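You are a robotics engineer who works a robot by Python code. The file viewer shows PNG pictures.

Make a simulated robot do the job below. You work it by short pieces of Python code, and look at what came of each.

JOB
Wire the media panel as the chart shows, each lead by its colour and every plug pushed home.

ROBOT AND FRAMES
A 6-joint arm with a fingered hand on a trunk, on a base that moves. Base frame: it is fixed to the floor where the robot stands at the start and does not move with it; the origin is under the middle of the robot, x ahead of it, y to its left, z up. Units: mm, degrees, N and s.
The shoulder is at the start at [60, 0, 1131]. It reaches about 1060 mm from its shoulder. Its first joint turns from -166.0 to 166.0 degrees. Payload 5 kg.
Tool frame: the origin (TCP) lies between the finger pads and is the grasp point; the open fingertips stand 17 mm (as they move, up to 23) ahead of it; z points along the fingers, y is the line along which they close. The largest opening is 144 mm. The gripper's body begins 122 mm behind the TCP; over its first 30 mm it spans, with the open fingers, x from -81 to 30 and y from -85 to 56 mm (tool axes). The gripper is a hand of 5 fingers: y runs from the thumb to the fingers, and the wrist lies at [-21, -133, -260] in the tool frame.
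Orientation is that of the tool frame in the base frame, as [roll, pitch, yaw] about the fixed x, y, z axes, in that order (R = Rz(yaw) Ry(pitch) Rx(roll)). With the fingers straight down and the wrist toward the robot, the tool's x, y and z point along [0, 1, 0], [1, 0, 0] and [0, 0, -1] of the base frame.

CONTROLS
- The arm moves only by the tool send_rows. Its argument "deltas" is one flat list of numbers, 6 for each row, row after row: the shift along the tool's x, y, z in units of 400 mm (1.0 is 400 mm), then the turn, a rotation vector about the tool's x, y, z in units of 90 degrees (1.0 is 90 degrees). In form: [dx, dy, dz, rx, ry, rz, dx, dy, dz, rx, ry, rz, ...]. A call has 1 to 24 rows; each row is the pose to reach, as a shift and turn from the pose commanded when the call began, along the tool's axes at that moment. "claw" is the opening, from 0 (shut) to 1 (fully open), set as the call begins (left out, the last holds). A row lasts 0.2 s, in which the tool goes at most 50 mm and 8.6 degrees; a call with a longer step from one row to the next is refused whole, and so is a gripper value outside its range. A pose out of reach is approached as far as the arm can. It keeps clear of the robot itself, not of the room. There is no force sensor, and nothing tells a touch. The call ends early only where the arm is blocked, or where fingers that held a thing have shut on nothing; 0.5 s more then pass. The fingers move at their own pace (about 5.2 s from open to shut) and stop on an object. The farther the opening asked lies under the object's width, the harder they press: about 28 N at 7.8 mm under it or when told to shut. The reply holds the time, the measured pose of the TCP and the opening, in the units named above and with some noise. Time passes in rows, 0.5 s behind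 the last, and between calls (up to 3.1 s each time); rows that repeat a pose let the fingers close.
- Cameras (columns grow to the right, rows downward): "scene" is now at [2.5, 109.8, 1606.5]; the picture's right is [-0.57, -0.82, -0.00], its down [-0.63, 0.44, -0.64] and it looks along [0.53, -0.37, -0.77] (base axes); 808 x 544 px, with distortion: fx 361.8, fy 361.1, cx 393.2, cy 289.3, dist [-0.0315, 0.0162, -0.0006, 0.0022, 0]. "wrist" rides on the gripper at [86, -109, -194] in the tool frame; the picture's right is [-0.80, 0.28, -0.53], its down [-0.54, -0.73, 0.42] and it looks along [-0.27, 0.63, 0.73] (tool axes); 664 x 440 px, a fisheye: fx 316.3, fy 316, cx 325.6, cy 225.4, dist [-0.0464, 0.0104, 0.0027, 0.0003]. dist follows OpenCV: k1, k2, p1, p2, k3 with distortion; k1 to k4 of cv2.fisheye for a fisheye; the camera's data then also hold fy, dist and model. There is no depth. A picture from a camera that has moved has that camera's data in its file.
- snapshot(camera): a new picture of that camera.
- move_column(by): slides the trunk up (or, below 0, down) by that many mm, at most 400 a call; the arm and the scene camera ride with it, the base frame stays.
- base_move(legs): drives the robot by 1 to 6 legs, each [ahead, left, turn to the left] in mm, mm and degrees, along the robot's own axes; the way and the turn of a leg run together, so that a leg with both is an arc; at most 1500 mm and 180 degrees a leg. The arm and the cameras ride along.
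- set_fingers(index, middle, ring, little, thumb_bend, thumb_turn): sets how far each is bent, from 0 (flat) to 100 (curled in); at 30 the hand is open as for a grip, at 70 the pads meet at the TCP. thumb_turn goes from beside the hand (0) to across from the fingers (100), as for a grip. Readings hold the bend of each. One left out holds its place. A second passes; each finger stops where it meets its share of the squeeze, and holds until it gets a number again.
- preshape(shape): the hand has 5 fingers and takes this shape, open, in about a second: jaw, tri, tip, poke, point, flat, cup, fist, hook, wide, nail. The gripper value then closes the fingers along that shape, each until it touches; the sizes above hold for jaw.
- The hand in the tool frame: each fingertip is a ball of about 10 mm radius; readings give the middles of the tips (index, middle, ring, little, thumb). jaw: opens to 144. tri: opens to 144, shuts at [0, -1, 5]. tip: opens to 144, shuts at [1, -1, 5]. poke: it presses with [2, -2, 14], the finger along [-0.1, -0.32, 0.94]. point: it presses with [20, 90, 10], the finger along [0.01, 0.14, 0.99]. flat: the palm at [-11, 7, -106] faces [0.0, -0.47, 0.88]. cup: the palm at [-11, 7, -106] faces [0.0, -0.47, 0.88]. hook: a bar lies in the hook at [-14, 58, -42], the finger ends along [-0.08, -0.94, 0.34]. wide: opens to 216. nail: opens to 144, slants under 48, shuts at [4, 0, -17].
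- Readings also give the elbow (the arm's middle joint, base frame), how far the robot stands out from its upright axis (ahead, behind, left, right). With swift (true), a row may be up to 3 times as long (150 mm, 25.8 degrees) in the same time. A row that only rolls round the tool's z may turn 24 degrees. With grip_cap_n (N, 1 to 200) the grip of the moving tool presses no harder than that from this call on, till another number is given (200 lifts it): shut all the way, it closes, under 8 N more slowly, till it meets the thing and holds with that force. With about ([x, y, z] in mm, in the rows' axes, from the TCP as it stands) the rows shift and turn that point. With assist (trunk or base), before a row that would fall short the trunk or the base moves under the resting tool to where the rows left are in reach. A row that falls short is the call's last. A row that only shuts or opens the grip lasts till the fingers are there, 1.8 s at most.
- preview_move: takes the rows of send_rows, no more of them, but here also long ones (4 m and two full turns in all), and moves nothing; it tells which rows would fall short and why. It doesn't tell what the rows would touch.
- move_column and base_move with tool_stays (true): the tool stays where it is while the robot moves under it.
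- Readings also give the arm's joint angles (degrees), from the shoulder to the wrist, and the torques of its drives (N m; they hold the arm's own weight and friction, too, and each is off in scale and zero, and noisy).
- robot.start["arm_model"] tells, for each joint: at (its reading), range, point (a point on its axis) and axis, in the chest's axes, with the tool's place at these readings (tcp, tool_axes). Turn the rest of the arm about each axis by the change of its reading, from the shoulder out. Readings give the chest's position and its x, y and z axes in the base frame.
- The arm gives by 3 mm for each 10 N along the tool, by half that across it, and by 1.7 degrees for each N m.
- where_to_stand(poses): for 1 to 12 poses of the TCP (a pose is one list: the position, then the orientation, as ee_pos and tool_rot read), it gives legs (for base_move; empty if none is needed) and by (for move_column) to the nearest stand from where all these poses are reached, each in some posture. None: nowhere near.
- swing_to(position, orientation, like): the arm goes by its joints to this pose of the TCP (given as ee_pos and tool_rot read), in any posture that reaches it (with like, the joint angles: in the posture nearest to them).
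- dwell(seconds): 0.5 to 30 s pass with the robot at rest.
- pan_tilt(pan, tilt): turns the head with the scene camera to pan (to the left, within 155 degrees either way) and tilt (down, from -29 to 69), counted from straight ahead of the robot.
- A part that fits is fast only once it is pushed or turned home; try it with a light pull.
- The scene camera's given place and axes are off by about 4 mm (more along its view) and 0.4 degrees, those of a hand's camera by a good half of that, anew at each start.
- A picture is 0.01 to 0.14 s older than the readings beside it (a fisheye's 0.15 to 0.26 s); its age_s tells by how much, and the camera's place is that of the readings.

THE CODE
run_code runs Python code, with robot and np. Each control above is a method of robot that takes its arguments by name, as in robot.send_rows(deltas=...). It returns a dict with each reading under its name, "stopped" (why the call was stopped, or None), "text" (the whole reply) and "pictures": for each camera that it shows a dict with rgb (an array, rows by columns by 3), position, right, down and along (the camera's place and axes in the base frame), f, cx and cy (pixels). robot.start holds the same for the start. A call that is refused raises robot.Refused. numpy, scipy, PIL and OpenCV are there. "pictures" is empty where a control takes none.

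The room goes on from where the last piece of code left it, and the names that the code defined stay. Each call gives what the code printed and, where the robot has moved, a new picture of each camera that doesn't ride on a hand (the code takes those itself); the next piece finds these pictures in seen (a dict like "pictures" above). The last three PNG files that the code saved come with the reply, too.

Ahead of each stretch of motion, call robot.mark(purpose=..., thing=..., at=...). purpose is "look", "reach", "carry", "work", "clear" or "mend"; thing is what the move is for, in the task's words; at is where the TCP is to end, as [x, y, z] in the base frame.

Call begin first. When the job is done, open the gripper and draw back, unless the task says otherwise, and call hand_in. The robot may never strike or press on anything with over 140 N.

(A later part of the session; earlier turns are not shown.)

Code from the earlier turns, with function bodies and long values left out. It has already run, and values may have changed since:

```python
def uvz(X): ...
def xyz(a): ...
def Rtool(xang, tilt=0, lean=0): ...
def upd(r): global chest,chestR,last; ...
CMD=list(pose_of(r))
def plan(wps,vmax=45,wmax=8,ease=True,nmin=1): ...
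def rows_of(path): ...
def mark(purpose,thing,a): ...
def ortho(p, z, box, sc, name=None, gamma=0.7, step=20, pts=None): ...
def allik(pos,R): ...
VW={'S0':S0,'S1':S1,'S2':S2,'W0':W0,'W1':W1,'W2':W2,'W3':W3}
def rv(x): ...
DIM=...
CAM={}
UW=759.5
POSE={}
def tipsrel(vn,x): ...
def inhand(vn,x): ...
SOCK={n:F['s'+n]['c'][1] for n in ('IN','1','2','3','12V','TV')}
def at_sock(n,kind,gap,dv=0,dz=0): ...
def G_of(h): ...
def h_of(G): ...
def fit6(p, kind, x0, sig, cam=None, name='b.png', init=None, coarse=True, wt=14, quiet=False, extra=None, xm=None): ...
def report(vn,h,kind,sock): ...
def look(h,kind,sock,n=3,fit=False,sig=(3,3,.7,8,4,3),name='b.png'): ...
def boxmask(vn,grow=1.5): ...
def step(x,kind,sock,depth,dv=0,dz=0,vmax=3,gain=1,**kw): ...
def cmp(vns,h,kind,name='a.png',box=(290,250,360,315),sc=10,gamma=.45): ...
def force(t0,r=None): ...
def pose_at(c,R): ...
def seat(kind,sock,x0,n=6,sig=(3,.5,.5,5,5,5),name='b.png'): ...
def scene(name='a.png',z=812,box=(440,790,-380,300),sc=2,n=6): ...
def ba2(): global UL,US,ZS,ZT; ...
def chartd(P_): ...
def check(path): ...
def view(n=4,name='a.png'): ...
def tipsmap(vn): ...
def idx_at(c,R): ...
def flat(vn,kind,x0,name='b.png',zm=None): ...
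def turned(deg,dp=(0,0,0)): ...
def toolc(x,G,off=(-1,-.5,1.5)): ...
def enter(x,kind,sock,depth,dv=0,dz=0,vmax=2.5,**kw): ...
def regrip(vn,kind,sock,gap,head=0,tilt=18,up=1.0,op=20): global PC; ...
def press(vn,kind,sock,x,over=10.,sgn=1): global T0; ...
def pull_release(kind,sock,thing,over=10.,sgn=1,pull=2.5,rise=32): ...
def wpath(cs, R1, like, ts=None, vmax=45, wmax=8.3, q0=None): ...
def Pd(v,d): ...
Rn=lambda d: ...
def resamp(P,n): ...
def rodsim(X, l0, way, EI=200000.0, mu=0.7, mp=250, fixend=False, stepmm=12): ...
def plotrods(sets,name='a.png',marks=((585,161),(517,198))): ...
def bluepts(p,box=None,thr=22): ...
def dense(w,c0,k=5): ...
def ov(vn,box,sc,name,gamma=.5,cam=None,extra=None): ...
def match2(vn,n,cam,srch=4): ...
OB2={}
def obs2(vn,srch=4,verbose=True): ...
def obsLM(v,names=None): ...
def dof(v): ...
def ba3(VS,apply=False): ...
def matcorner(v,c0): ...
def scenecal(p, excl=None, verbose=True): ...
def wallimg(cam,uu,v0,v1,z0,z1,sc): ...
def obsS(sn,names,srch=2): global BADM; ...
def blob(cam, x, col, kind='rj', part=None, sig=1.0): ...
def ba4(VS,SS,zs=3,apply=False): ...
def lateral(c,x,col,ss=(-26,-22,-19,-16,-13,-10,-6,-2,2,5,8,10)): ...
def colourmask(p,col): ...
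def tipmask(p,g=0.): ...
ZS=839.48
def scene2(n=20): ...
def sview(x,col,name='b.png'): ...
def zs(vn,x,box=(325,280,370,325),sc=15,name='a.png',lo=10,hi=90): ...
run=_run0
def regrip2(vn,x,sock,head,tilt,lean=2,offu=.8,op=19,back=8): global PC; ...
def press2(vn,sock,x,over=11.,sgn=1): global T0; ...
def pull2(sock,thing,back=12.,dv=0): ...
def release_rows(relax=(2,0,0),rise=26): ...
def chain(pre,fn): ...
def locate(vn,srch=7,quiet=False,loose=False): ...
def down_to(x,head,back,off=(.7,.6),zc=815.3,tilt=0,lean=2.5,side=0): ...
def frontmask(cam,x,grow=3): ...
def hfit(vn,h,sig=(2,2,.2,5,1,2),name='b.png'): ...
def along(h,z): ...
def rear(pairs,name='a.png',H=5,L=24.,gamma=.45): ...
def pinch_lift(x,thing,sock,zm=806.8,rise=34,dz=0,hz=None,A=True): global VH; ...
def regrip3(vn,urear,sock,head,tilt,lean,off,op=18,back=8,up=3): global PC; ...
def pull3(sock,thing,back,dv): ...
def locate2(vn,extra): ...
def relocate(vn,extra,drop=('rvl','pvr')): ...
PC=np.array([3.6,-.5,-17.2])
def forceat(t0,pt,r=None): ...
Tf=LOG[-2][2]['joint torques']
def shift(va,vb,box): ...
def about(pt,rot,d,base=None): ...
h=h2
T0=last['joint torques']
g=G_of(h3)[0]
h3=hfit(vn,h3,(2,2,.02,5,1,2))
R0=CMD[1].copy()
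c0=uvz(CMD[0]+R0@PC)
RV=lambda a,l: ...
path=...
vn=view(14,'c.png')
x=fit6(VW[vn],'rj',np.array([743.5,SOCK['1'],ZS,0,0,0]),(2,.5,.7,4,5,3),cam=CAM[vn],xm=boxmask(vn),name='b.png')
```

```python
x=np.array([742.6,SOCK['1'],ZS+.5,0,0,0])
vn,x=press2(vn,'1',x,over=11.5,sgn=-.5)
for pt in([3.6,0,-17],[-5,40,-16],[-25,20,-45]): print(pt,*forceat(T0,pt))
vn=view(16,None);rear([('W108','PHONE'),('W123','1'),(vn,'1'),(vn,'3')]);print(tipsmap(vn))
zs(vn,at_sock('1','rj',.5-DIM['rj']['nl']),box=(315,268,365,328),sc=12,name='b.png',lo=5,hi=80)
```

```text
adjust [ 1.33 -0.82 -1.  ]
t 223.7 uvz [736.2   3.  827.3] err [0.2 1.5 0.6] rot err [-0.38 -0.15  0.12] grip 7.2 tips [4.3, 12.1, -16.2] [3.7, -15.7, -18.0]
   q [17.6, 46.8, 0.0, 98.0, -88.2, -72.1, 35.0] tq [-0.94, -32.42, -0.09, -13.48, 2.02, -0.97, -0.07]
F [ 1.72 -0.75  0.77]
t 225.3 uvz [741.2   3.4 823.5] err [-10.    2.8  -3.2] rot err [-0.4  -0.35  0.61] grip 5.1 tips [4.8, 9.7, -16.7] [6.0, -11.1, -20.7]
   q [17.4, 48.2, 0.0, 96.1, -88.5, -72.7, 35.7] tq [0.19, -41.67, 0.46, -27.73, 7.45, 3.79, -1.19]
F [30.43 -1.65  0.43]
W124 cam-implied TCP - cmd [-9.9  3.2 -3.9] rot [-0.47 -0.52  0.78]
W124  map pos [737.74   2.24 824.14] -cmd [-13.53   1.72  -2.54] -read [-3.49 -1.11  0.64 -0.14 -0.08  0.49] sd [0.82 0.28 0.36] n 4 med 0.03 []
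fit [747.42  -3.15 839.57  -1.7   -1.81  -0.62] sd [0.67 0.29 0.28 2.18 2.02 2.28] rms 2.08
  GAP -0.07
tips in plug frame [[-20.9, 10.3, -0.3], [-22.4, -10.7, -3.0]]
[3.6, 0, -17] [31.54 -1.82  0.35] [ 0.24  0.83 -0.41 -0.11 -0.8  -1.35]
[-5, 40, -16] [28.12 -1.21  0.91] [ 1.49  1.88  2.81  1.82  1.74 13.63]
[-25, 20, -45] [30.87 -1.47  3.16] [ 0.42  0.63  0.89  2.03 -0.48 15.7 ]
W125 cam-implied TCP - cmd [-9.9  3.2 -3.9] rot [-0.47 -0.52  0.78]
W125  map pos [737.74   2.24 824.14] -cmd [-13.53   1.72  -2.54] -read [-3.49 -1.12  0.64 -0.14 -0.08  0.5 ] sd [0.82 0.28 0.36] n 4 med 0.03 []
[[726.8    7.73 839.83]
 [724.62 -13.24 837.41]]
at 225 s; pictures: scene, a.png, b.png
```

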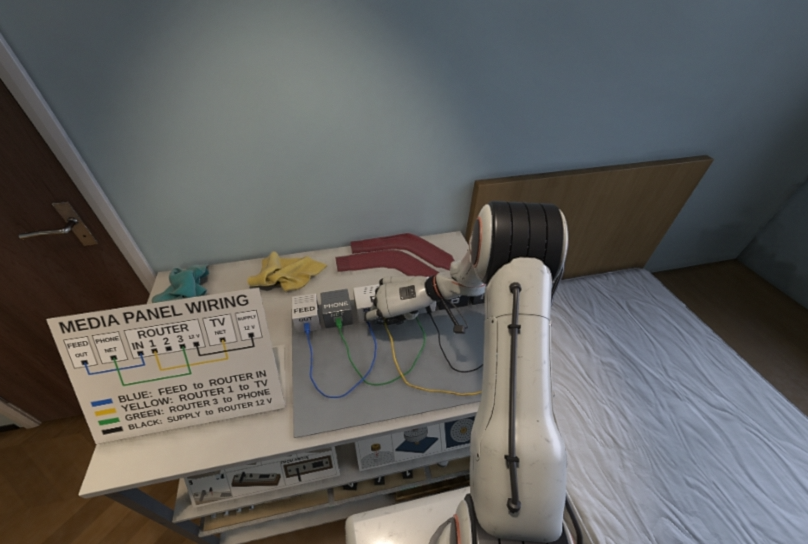

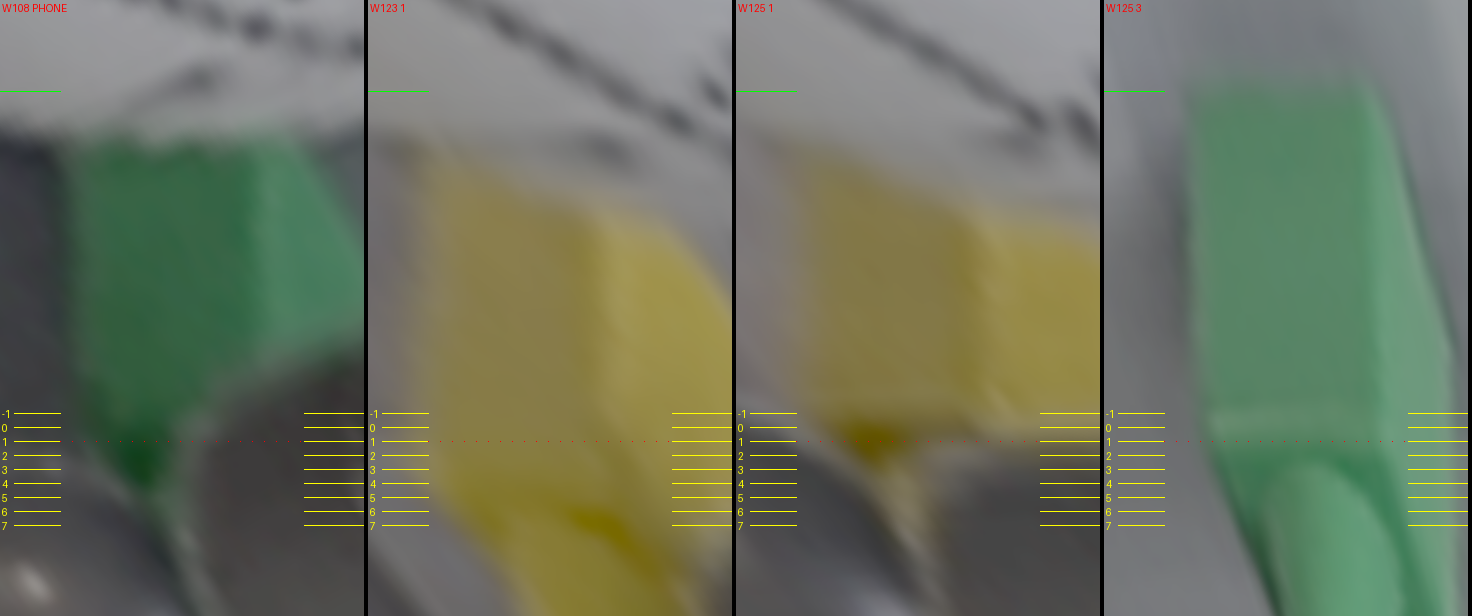

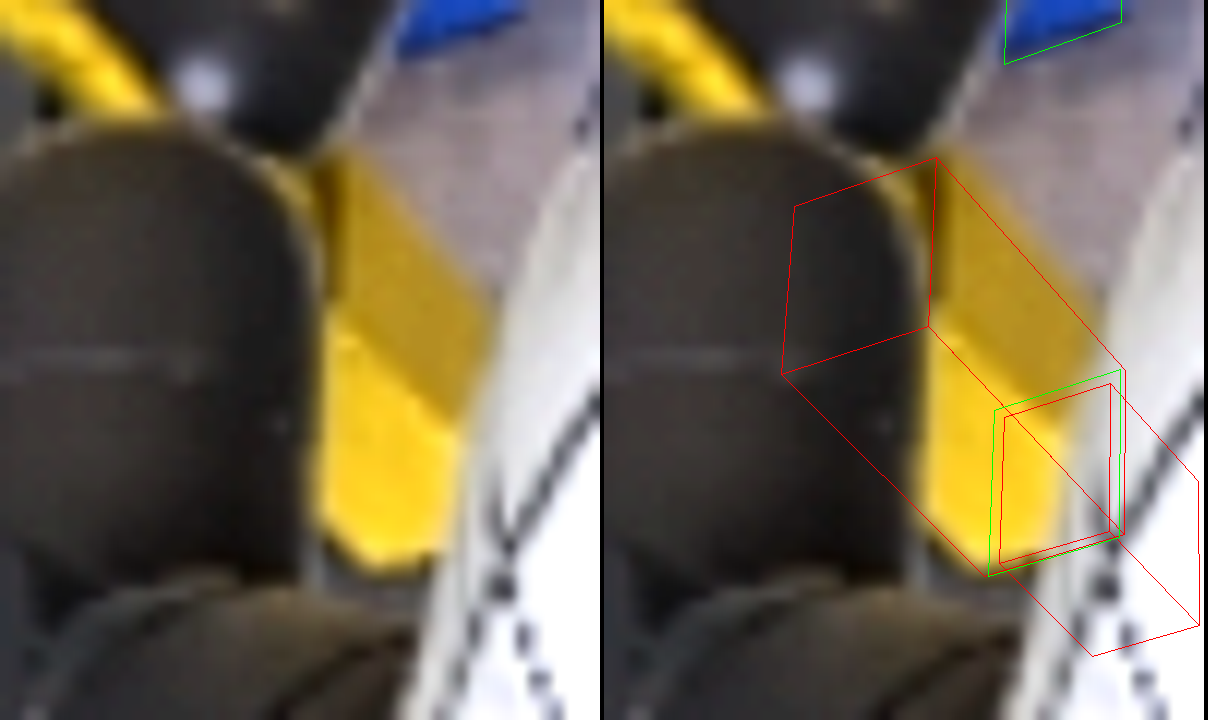

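```python
vn=pull3('1','yellow lead, left plug in ROUTER 1',15,.9)
rear([('W125','1'),(vn,'1'),(vn,'3'),(vn,'PHONE')]);print(tipsmap(vn))
zs(vn,at_sock('1','rj',.5-DIM['rj']['nl']),box=(315,268,365,328),sc=12,name='b.png',lo=5,hi=80)
c=scene('c.png')
```

```text
t 227.0 uvz [738.    1.6 825.8] err [ 1.8  0.2 -0.9] rot err [-0.15  0.22  0.09] grip 2.2 tips [5.1, 11.0, -16.1] [4.0, -11.8, -20.2]
   q [17.6, 47.4, 0.0, 97.1, -88.4, -72.5, 35.8] tq [-1.34, -31.65, 0.18, -11.54, 1.15, -1.26, 0.11]
F [-1.45 -0.53 -0.3 ]
W126 cam-implied TCP - cmd [ 1.   0.3 -2.2] rot [-0.39  0.02  0.33]
W126  map pos [735.28   0.86 825.12] -cmd [-0.99 -0.55 -1.56] -read [-2.74 -0.74 -0.68 -0.32 -0.11  0.51] sd [0.84 0.27 0.38] n 4 med 0.04 []
[[724.48   7.86 840.63]
 [724.2  -15.23 838.59]]
at 227 s; pictures: scene, a.png, b.png, c.png
```

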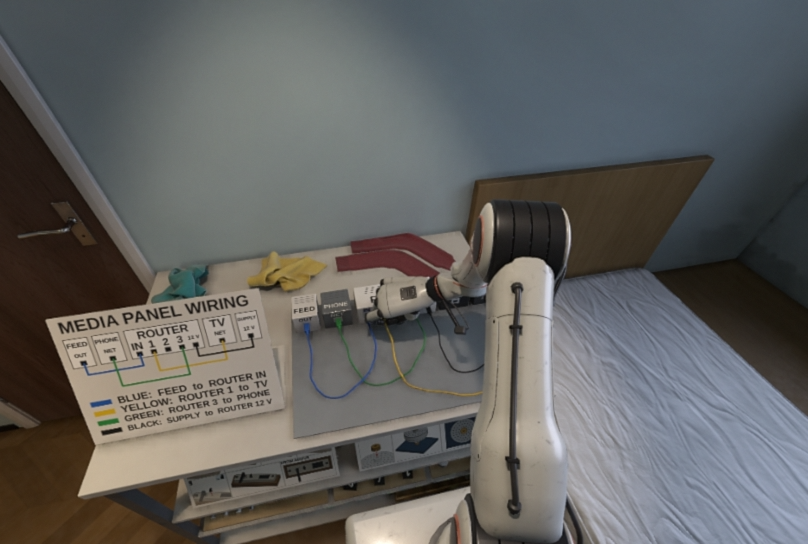

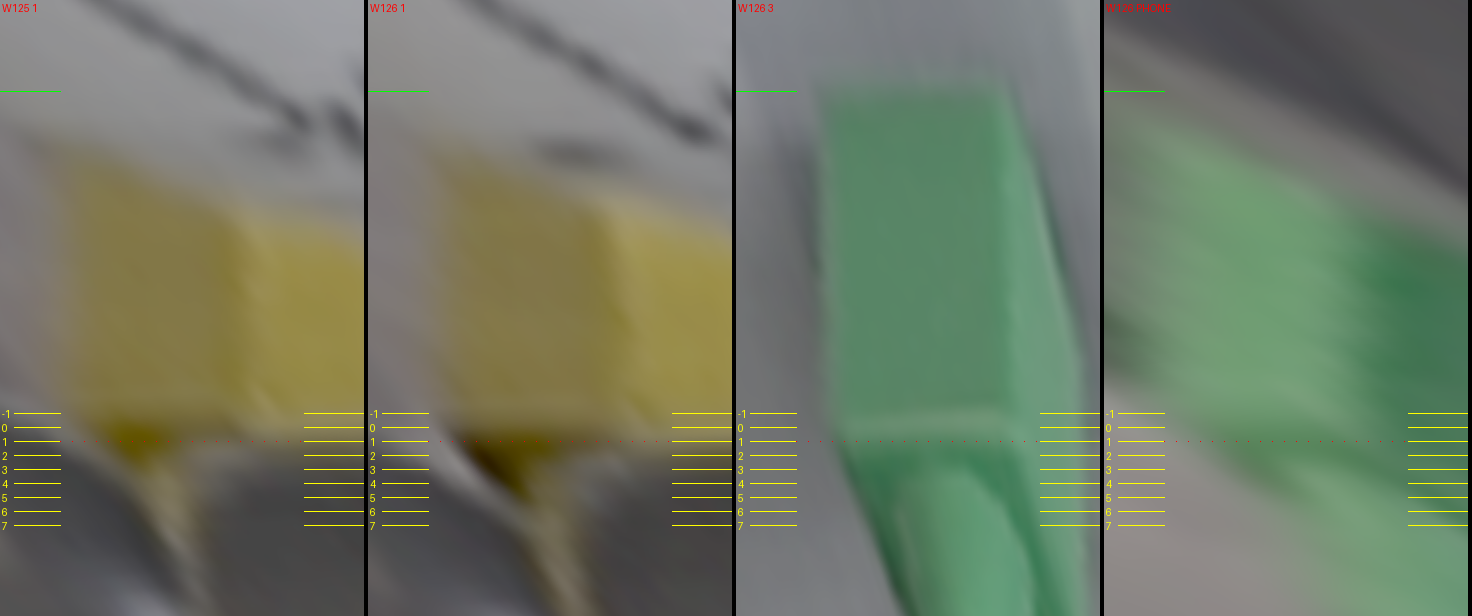

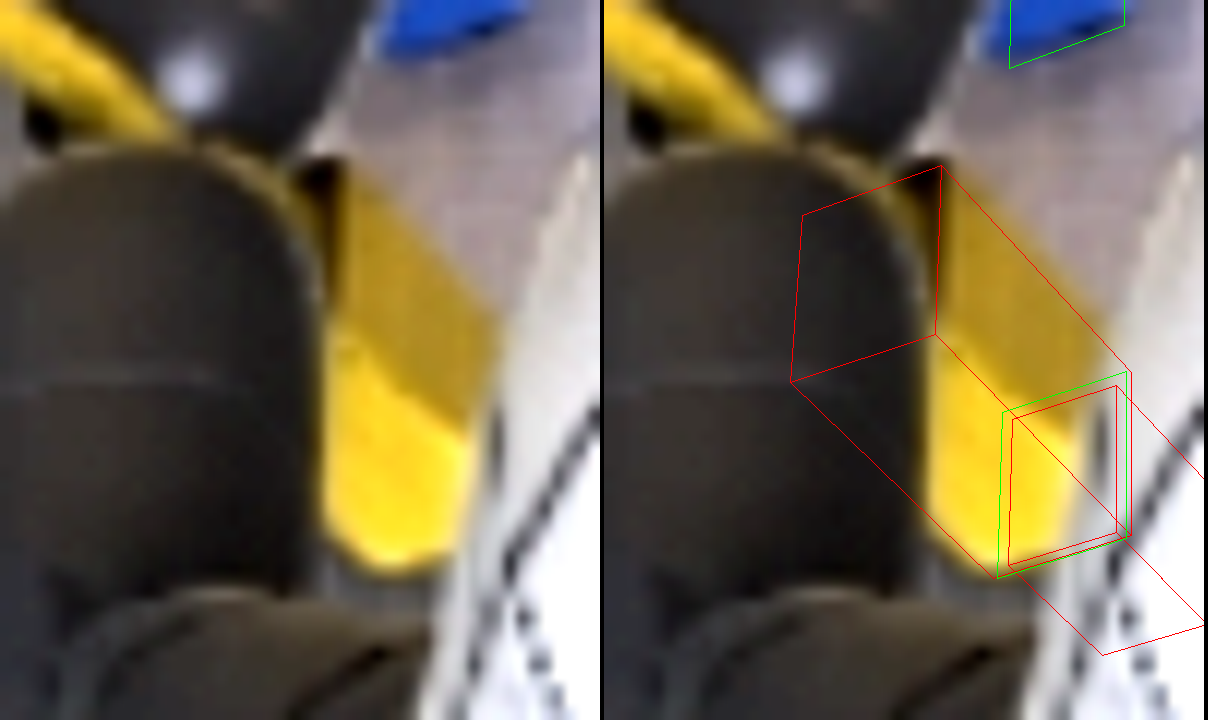

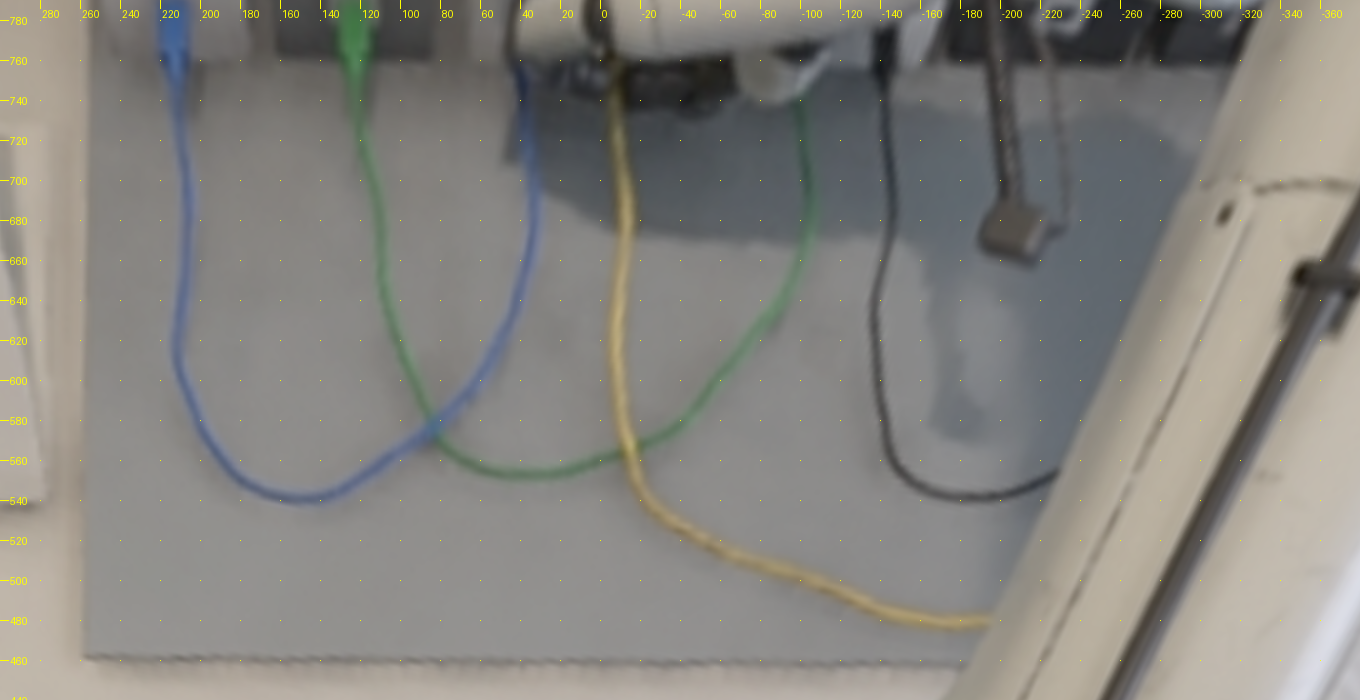

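```python
PC=np.array([3.6,-.5,-17.2])
for nm,c_,R_ in(('B pick',(516,-298,815),Rtool(108,-8,2.5)),('B pick',(516,-298,815),Rtool(95,-8,2.5)),('B mid',(620,-260,880),Rtool(145,-8,2.5)),('B TV',(730,-219,845),Rtool(181,-8,3)),('B press',(728,-219,840),Rtool(180,-22,2)),('A pick',(516,-298,815),Rtool(-72,0,2.5)),('A TV',(730,-219,845),Rtool(0,0,3)),('A press',(728,-219,840),Rtool(0,12,2))):
    print(nm,allik(*pose_at(c_,R_)))
print([(j.get('range')) for j in robot.start['arm_model']['joints']] if 'joints' in robot.start['arm_model'] else robot.start['arm_model'])
```

```text
B pick [[52.0, 29.0, 129.0, -77.0, -39.0, 32.0], [52.0, 29.0, 129.0, 83.0, 39.0, -168.0]]
B pick [[49.0, 27.0, 134.0, -58.0, -34.0, 24.0]]
B mid [[41.0, 34.0, 105.0, -109.0, -62.0, 59.0], [41.0, 34.0, 105.0, 38.0, 62.0, -154.0]]
B TV [[30.0, 59.0, 66.0, -114.0, -91.0, 67.0], [30.0, 59.0, 66.0, 12.0, 91.0, -167.0]]
B press [[32.0, 51.0, 82.0, -109.0, -76.0, 42.0]]
A pick [[22.0, 44.0, 99.0, -50.0, 84.0, 132.0]]
A TV [[5.0, 44.0, 94.0, -70.0, 62.0, 107.0], [5.0, 44.0, 94.0, 143.0, -62.0, -40.0]]
A press [[6.0, 39.0, 105.0, -80.0, 48.0, 131.0], [6.0, 39.0, 105.0, 125.0, -48.0, -24.0]]
{'at': [112.82, 12.15, 0.0, 89.68, -4.24, 114.79, -153.3], 'range': [[-164.0, 164.0], [-84.0, 118.0], [0.0, 0.0], [2.0, 147.0], [-164.0, 164.0], [-164.0, 164.0], [-172.0, 172.0]], 'point': [[60.8, 0.8, -171.4], [60.9, 1.0, 0.2], [52.3, -19.5, 104.0], [17.5, -102.6, 337.9], [-35.5, -228.4, 349.4], [-141.4, -480.1, 292.6], [-99.3, -480.2, 236.6]], 'axis': [[-0.0008, -0.0009, -1.0], [0.9217, -0.3878, -0.0004], [0.0, 0.0, 0.0], [0.9217, -0.3878, -0.0004], [-0.3797, -0.9023, -0.2039], [0.6111, -0.7742, -0.165], [0.6012, -0.0012, -0.7991]], 'slides': [False, False, False, False, False, False, False], 'tcp': [-8.3, -459.2, 32.2],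 'tool_axes': [[0.0007, 1.0, -0.001], [1.0, -0.0007, -0.0008], [-0.0008, -0.001, -1.0]]}
at 227 s; pictures: none, as the robot has not moved
```

```python
Rh=Rtool(112,-8,2.5);ch=np.array([519,-296,872.])
pre=release_rows((1,0,0));mid=pose_at((625,-150,900),Rtool(150,-14,7))
path=pre+chain(pre,lambda:plan([mid,pose_at(ch,Rh)],vmax=42));assert check(path)<1
print(np.round([uvz(p+R@PC) for p,R in path]))
print(robot.preview_move(deltas=rows_of(path+[pose_at(ch-[0,0,55],Rh)]))['text'][:400])
mark('clear','yellow lead, left plug in ROUTER 1',pre[-1][0]);run(path[:5],claw=23/144,quiet=True)
mark('reach','yellow lead, right plug',pose_at(ch-[0,0,57],Rh)[0]);run(path[5:],hold=2)
T0=last['joint torques'];vn=view(10,'a.png');ortho(CAM[vn],812,(440,640,-380,-140),4,'b.png')
```

```text
rows 16 end q [ 52.  21.   0. 129. -92. -42.  47.] err 0.0 max dq 4.6 min |q6| 42 chart clearance arm/cam/hand [353. 400. 234.]
[[ 727.   -3.  841.]
 [ 727.   -3.  841.]
 [ 726.   -3.  844.]
 [ 723.   -3.  853.]
 [ 719.   -3.  867.]
 [ 711.  -17.  872.]
 [ 694.  -44.  881.]
 [ 673.  -77.  890.]
 [ 652. -109.  897.]
 [ 631. -141.  900.]
 [ 610. -172.  900.]
 [ 588. -202.  897.]
 [ 567. -232.  892.]
 [ 545. -262.  885.]
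 [ 528. -285.  877.]
 [ 519. -296.  872.]]
every row is in reach
fingertips at the last pose, as now bent (base frame): [[406.0, -448.0, 816.0], [389.0, -456.0, 886.0], [388.0, -478.0, 898.0], [386.0, -494.0, 907.0], [384.0, -449.0, 819.0]]
t 232.5 uvz [ 525.  -299.   855.5] err [ 2.7  2.1 -0. ] rot err [-0.04 -0.2  -0.02] grip 24.0 tips [2.7, 22.0, -16.0] [2.8, -23.0, -18.1]
   q [50.8, 21.2, 0.0, 128.8, -91.4, -41.9, 47.3] tq [-1.54, -22.46, 0.05, -12.52, 1.0, -0.92, -0.12]
W127 cam-implied TCP - cmd [ 2.8  3.  -0.2] rot [-0.02 -0.12  0.2 ]
W127  map pos [ 524.32 -300.6   855.69] -cmd [1.96 0.47 0.19] -read [-0.7  -1.63  0.19 -0.18 -0.07  0.86] sd [0.74 0.53 0.81] n 17 med 0.04 []
at 233 s; pictures: scene, a.png, b.png
```

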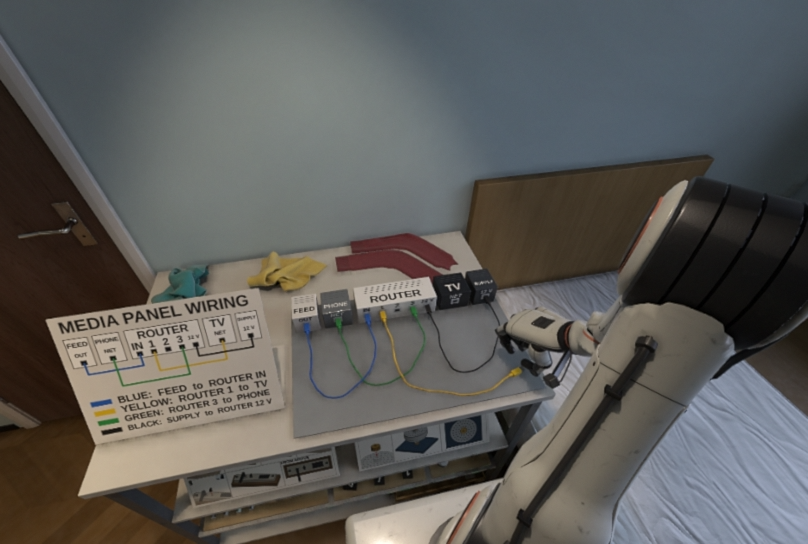

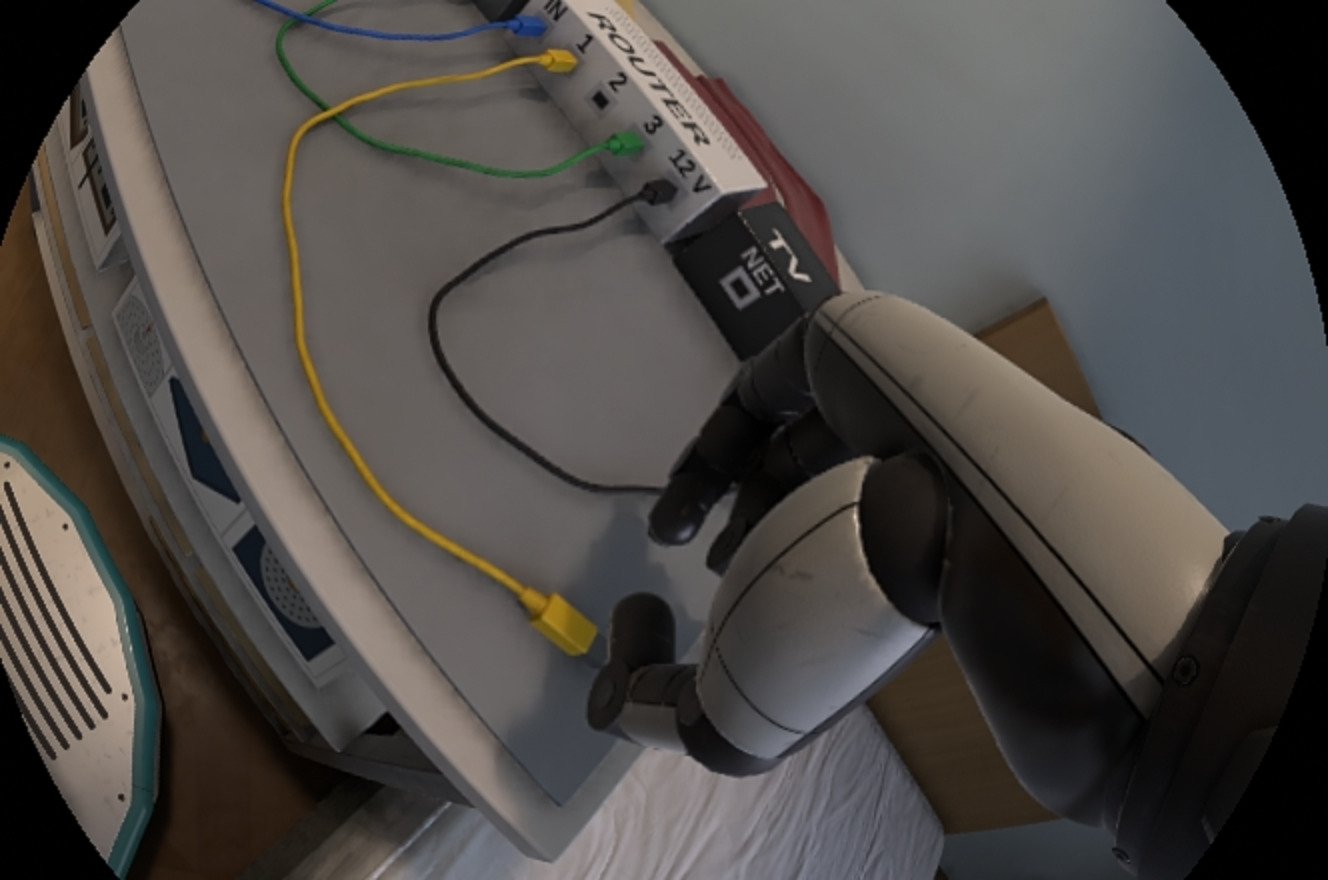

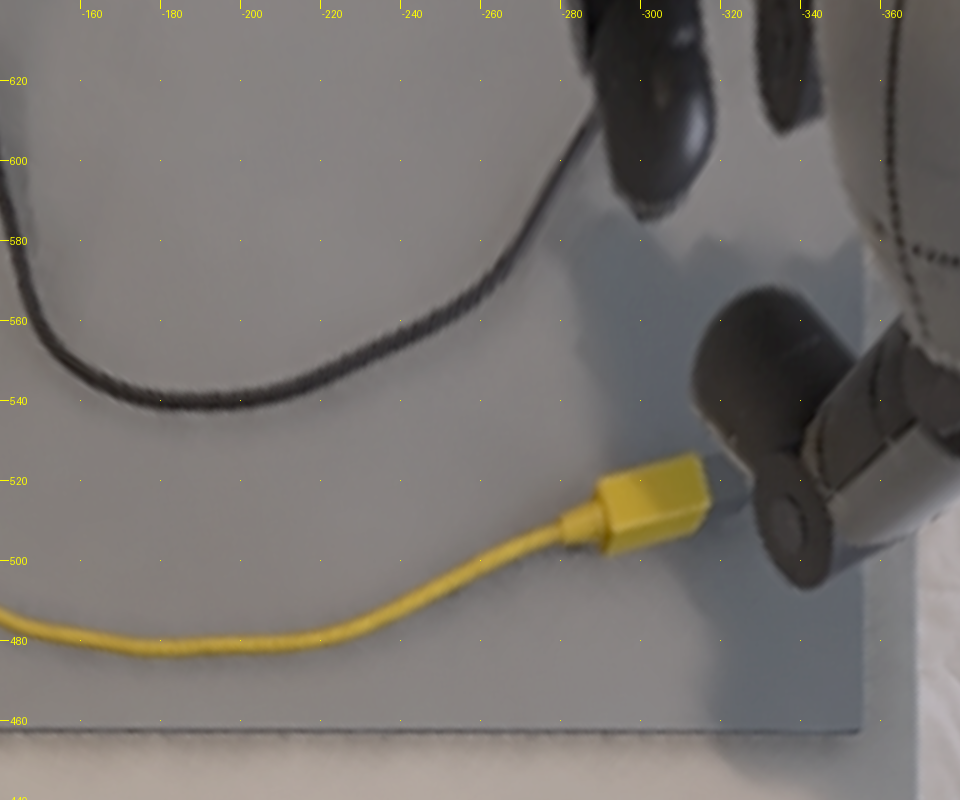

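```python
x=flat(vn,'rj',[514,-303,0,-75,0,0],zm=806.7)
fit6(VW[vn],'rj',x,[6,6,0,12,6,15],cam=CAM[vn],name='c.png')
for k in('W84','W85','W86'):
    c_,R_=VW[k]['cmd'];print(k,uvz(c_+R_@PC),uvz(POSE[k][0]+POSE[k][1]@PC))
c_,R_=VW[vn]['cmd'];print(uvz(c_+R_@PC),uvz(POSE[vn][0]+POSE[vn][1]@PC))
```

```text
fit [ 513.25 -302.14  811.7   -74.59    0.      0.  ] sd [0.16 0.13 0.73] rms 2.3
tips in plug frame [[-6.2, 31.5, 60.4], [-0.8, -13.2, 60.4]]
fit [ 513.78 -302.44  811.7   -75.7     2.31    4.65] sd [0.2  0.18 0.91 1.36 2.2 ] rms 2.27
W84 [ 570.5 -323.   846. ] [ 572.65 -321.77  845.67]
W85 [ 566.51 -325.33  815.  ] [ 569.81 -324.74  817.27]
W86 [ 566.51 -325.33  814.2 ] [ 569.2  -324.26  816.48]
[ 519. -296.  872.] [ 520.81 -295.52  872.15]
at 233 s; pictures: b.png, c.png
```

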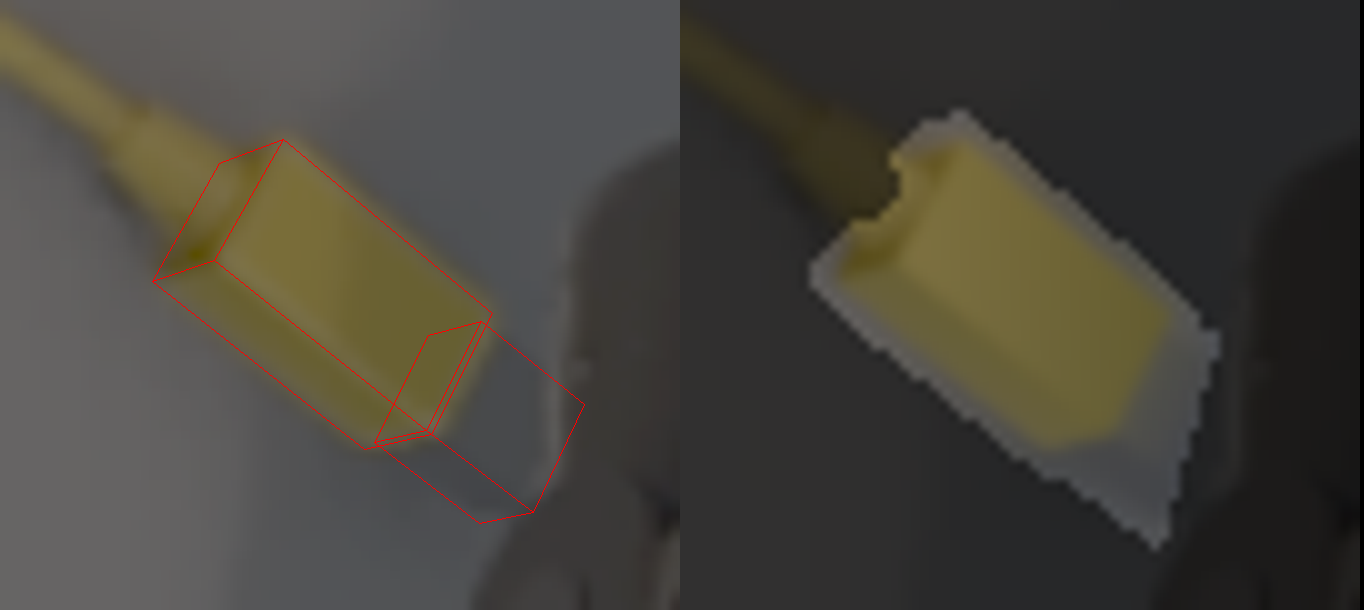

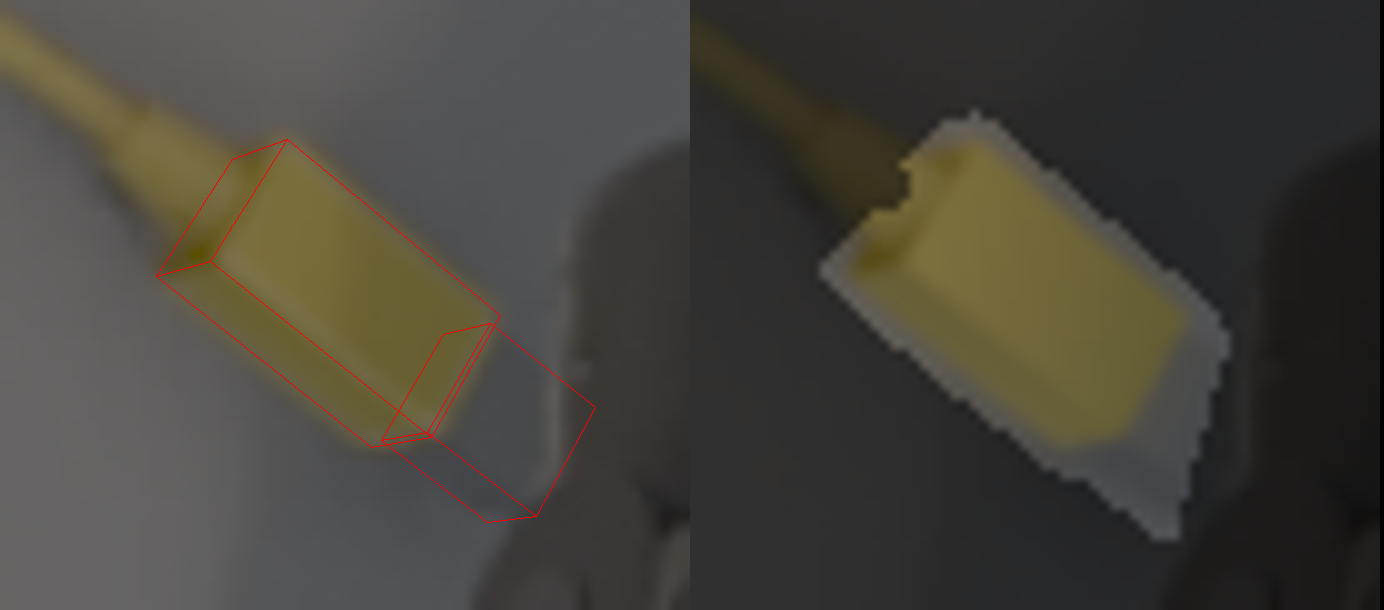

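```python
Rh=Rtool(106.5,-8,2.5);cd=np.array([509.1,-295.9,815.2])
path=[pose_at(cd+[6,0,45],Rtool(110,-8,2.5)),pose_at(cd+[1.5,0,28],Rtool(107.3,-8,2.5)),pose_at(cd+[0,0,15],Rh),pose_at(cd+[0,0,6],Rh),pose_at(cd,Rh)];assert check(path)<1
mark('reach','yellow lead, right plug',path[-1][0])
run(path,hold=2);print('F',force(T0))
vn=view(8,'a.png');x=flat(vn,'rj',x,zm=806.7);print(h_of(inhand(vn,x)))
```

```text
rows 5 end q [ 52.  28.   0. 131. -75. -39.  31.] err 0.0 max dq 6.2 min |q6| 39 chart clearance arm/cam/hand [580. 534. 522.]
t 234.1 uvz [ 514.1 -300.8  800.8] err [2.1 0.5 2.1] rot err [ 0.14 -0.14  0.38] grip 24.5 tips [2.7, 22.0, -16.0] [2.8, -23.0, -18.1]
   q [51.3, 28.3, 0.0, 130.6, -75.4, -38.9, 31.3] tq [-1.64, -20.12, -0.06, -7.76, 0.07, -0.9, -0.08]
F [-5.95  4.44 -0.31]
W128 cam-implied TCP - cmd [1.5 2.4 1.3] rot [ 0.01 -0.08  0.52]
W128  map pos [ 514.03 -300.95  800.18] -cmd [2.07 0.32 1.48] -read [-0.07 -0.19 -0.62 -0.21 -0.06  0.54] sd [0.7  0.73 0.85] n 12 med 0.05 []
fit [ 512.76 -302.12  811.7   -75.26    0.      0.  ] sd [0.18 0.14 0.77] rms 2.41
tips in plug frame [[-6.7, 22.5, 4.9], [-5.0, -22.5, 4.9]]
[ -2.37   1.04  11.36 177.29  -7.99  -3.05]
at 234 s; pictures: scene, a.png, b.png
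```

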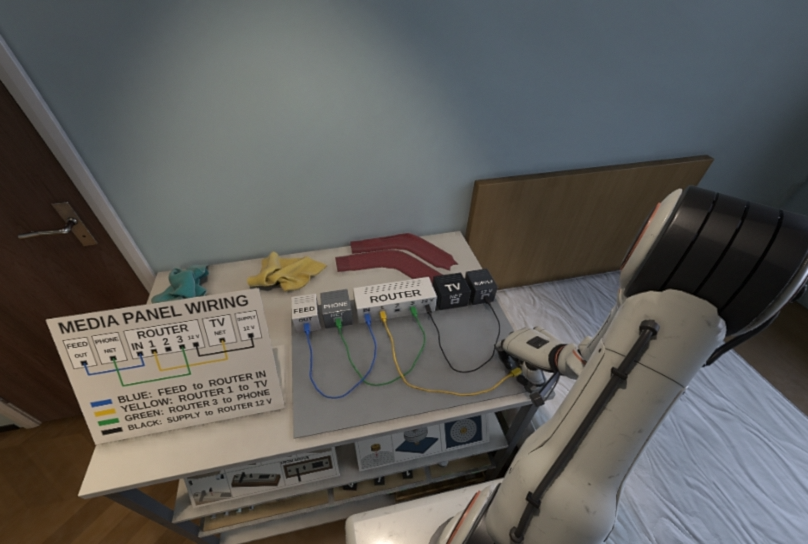

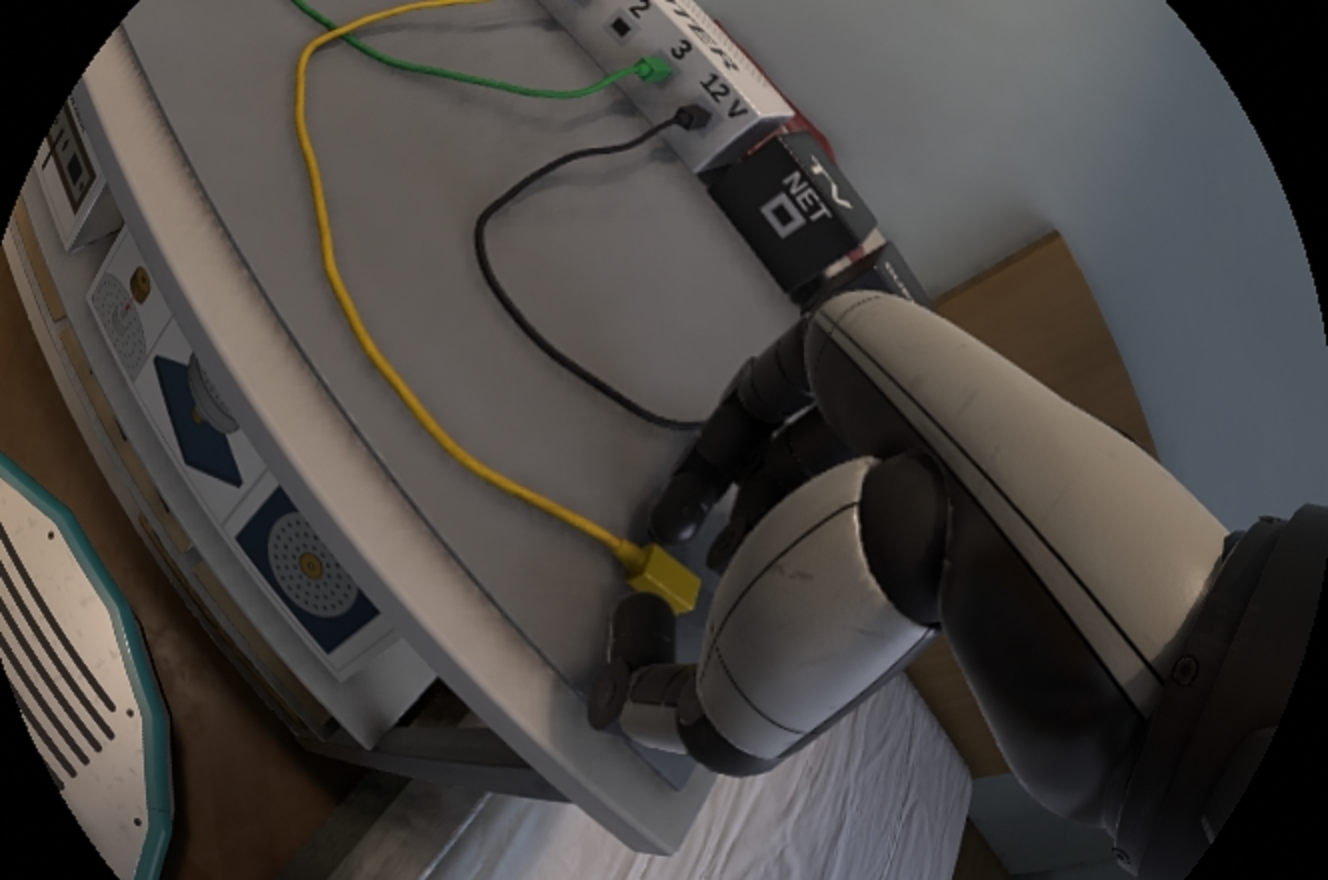

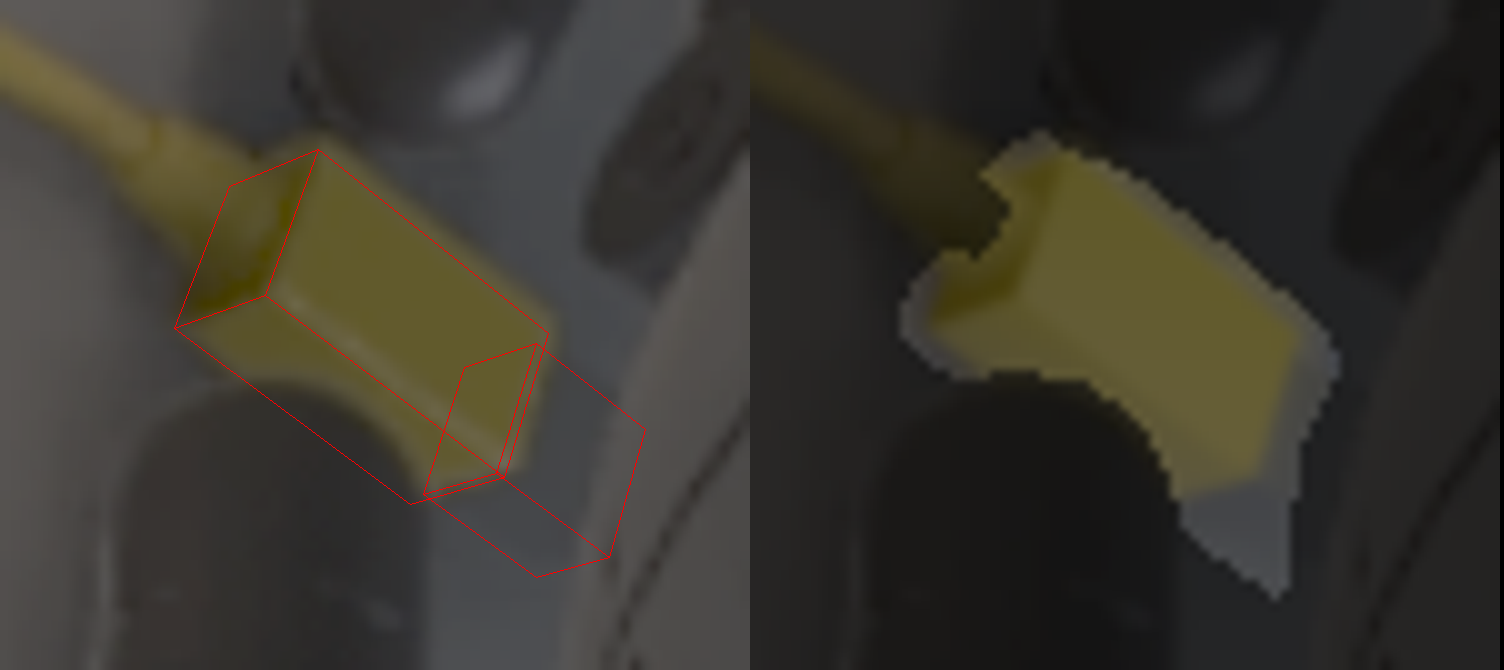

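```python
run([(CMD[0]+[0,0,0.],CMD[1])],claw=0,grip_cap_n=5,hold=2)
v0=view(8,None);x=flat(v0,'rj',x,zm=806.7,name=None);h0=h_of(inhand(v0,x));print('h0',h0)
t=np.array(last['fingertips']);sep=t[0,1]-t[4,1];print(sep)
if 27<sep<36 and abs(h0[0]+2.7)<2 and abs(h0[1]-1)<2:
    mark('carry','yellow lead, right plug, to the TV socket',toolc(at_sock('TV','rj',0),G_of(h0))[0])
    run([(CMD[0]+[0,0,z],CMD[1]) for z in(6,14,22,30,34)])
    vn=view(8,'a.png');h=hfit(vn,along(h0,11.2),(2,2,.02,5,1,1));print(h);cmp([v0,vn],h,'rj',name='c.png',box=(290,250,365,315),sc=9);VH=vn
else: cmp(['W112',v0],h0,'rj',name='c.png',box=(290,250,365,315),sc=9)
```

```text
t 235.8 uvz [ 514.9 -300.5  800.8] err [2.9 0.8 2.1] rot err [ 0.14 -0.14  0.28] grip 12.2 tips [4.3, 13.3, -16.8] [3.2, -16.7, -19.2]
   q [51.3, 28.3, 0.0, 130.6, -75.3, -38.9, 31.2] tq [-1.21, -20.45, 0.05, -8.16, 0.21, -0.96, -0.1]
W129 cam-implied TCP - cmd [3.2 1.3 0.2] rot [ 0.05 -0.12  0.44]
W129  map pos [ 514.11 -300.73  799.78] -cmd [2.14 0.53 1.07] -read [-0.76 -0.24 -1.02 -0.2  -0.05  0.63] sd [0.72 0.73 0.86] n 12 med 0.04 []
fit [ 513.21 -302.48  811.7   -70.02    0.      0.  ] sd [0.26 0.21 1.52] rms 2.08
tips in plug frame [[-7.4, 14.3, 4.7], [-8.0, -15.8, 5.8]]
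h0 [  -3.08    0.83   11.66 -177.41   -8.22   -2.29]
30.0
t 237.3 uvz [ 514.3 -300.8  831.9] err [ 2.4  0.5 -0.8] rot err [-0.08 -0.1  -0.14] grip 9.5 tips [5.0, 13.6, -16.0] [3.6, -17.7, -18.3]
   q [51.2, 22.9, 0.0, 131.8, -81.4, -38.4, 38.7] tq [-1.5, -22.01, 0.24, -11.75, 0.7, -1.33, -0.01]
W130 cam-implied TCP - cmd [ 2.   2.  -0.3] rot [-0.18 -0.12 -0.01]
W130  map pos [ 513.41 -300.73  831.73] -cmd [ 1.45  0.54 -0.98] -read [-0.91  0.05 -0.17 -0.14 -0.1   0.65] sd [0.81 0.77 0.87] n 12 med 0.04 []
fit [  -3.      2.32   11.2  -176.62   -8.41   -2.77] sd [0.19 0.26 0.02 1.51 0.86 0.94] rms 2.31
[  -3.      2.32   11.2  -176.62   -8.41   -2.77]
at 237 s; pictures: scene, a.png, b.png, c.png
```

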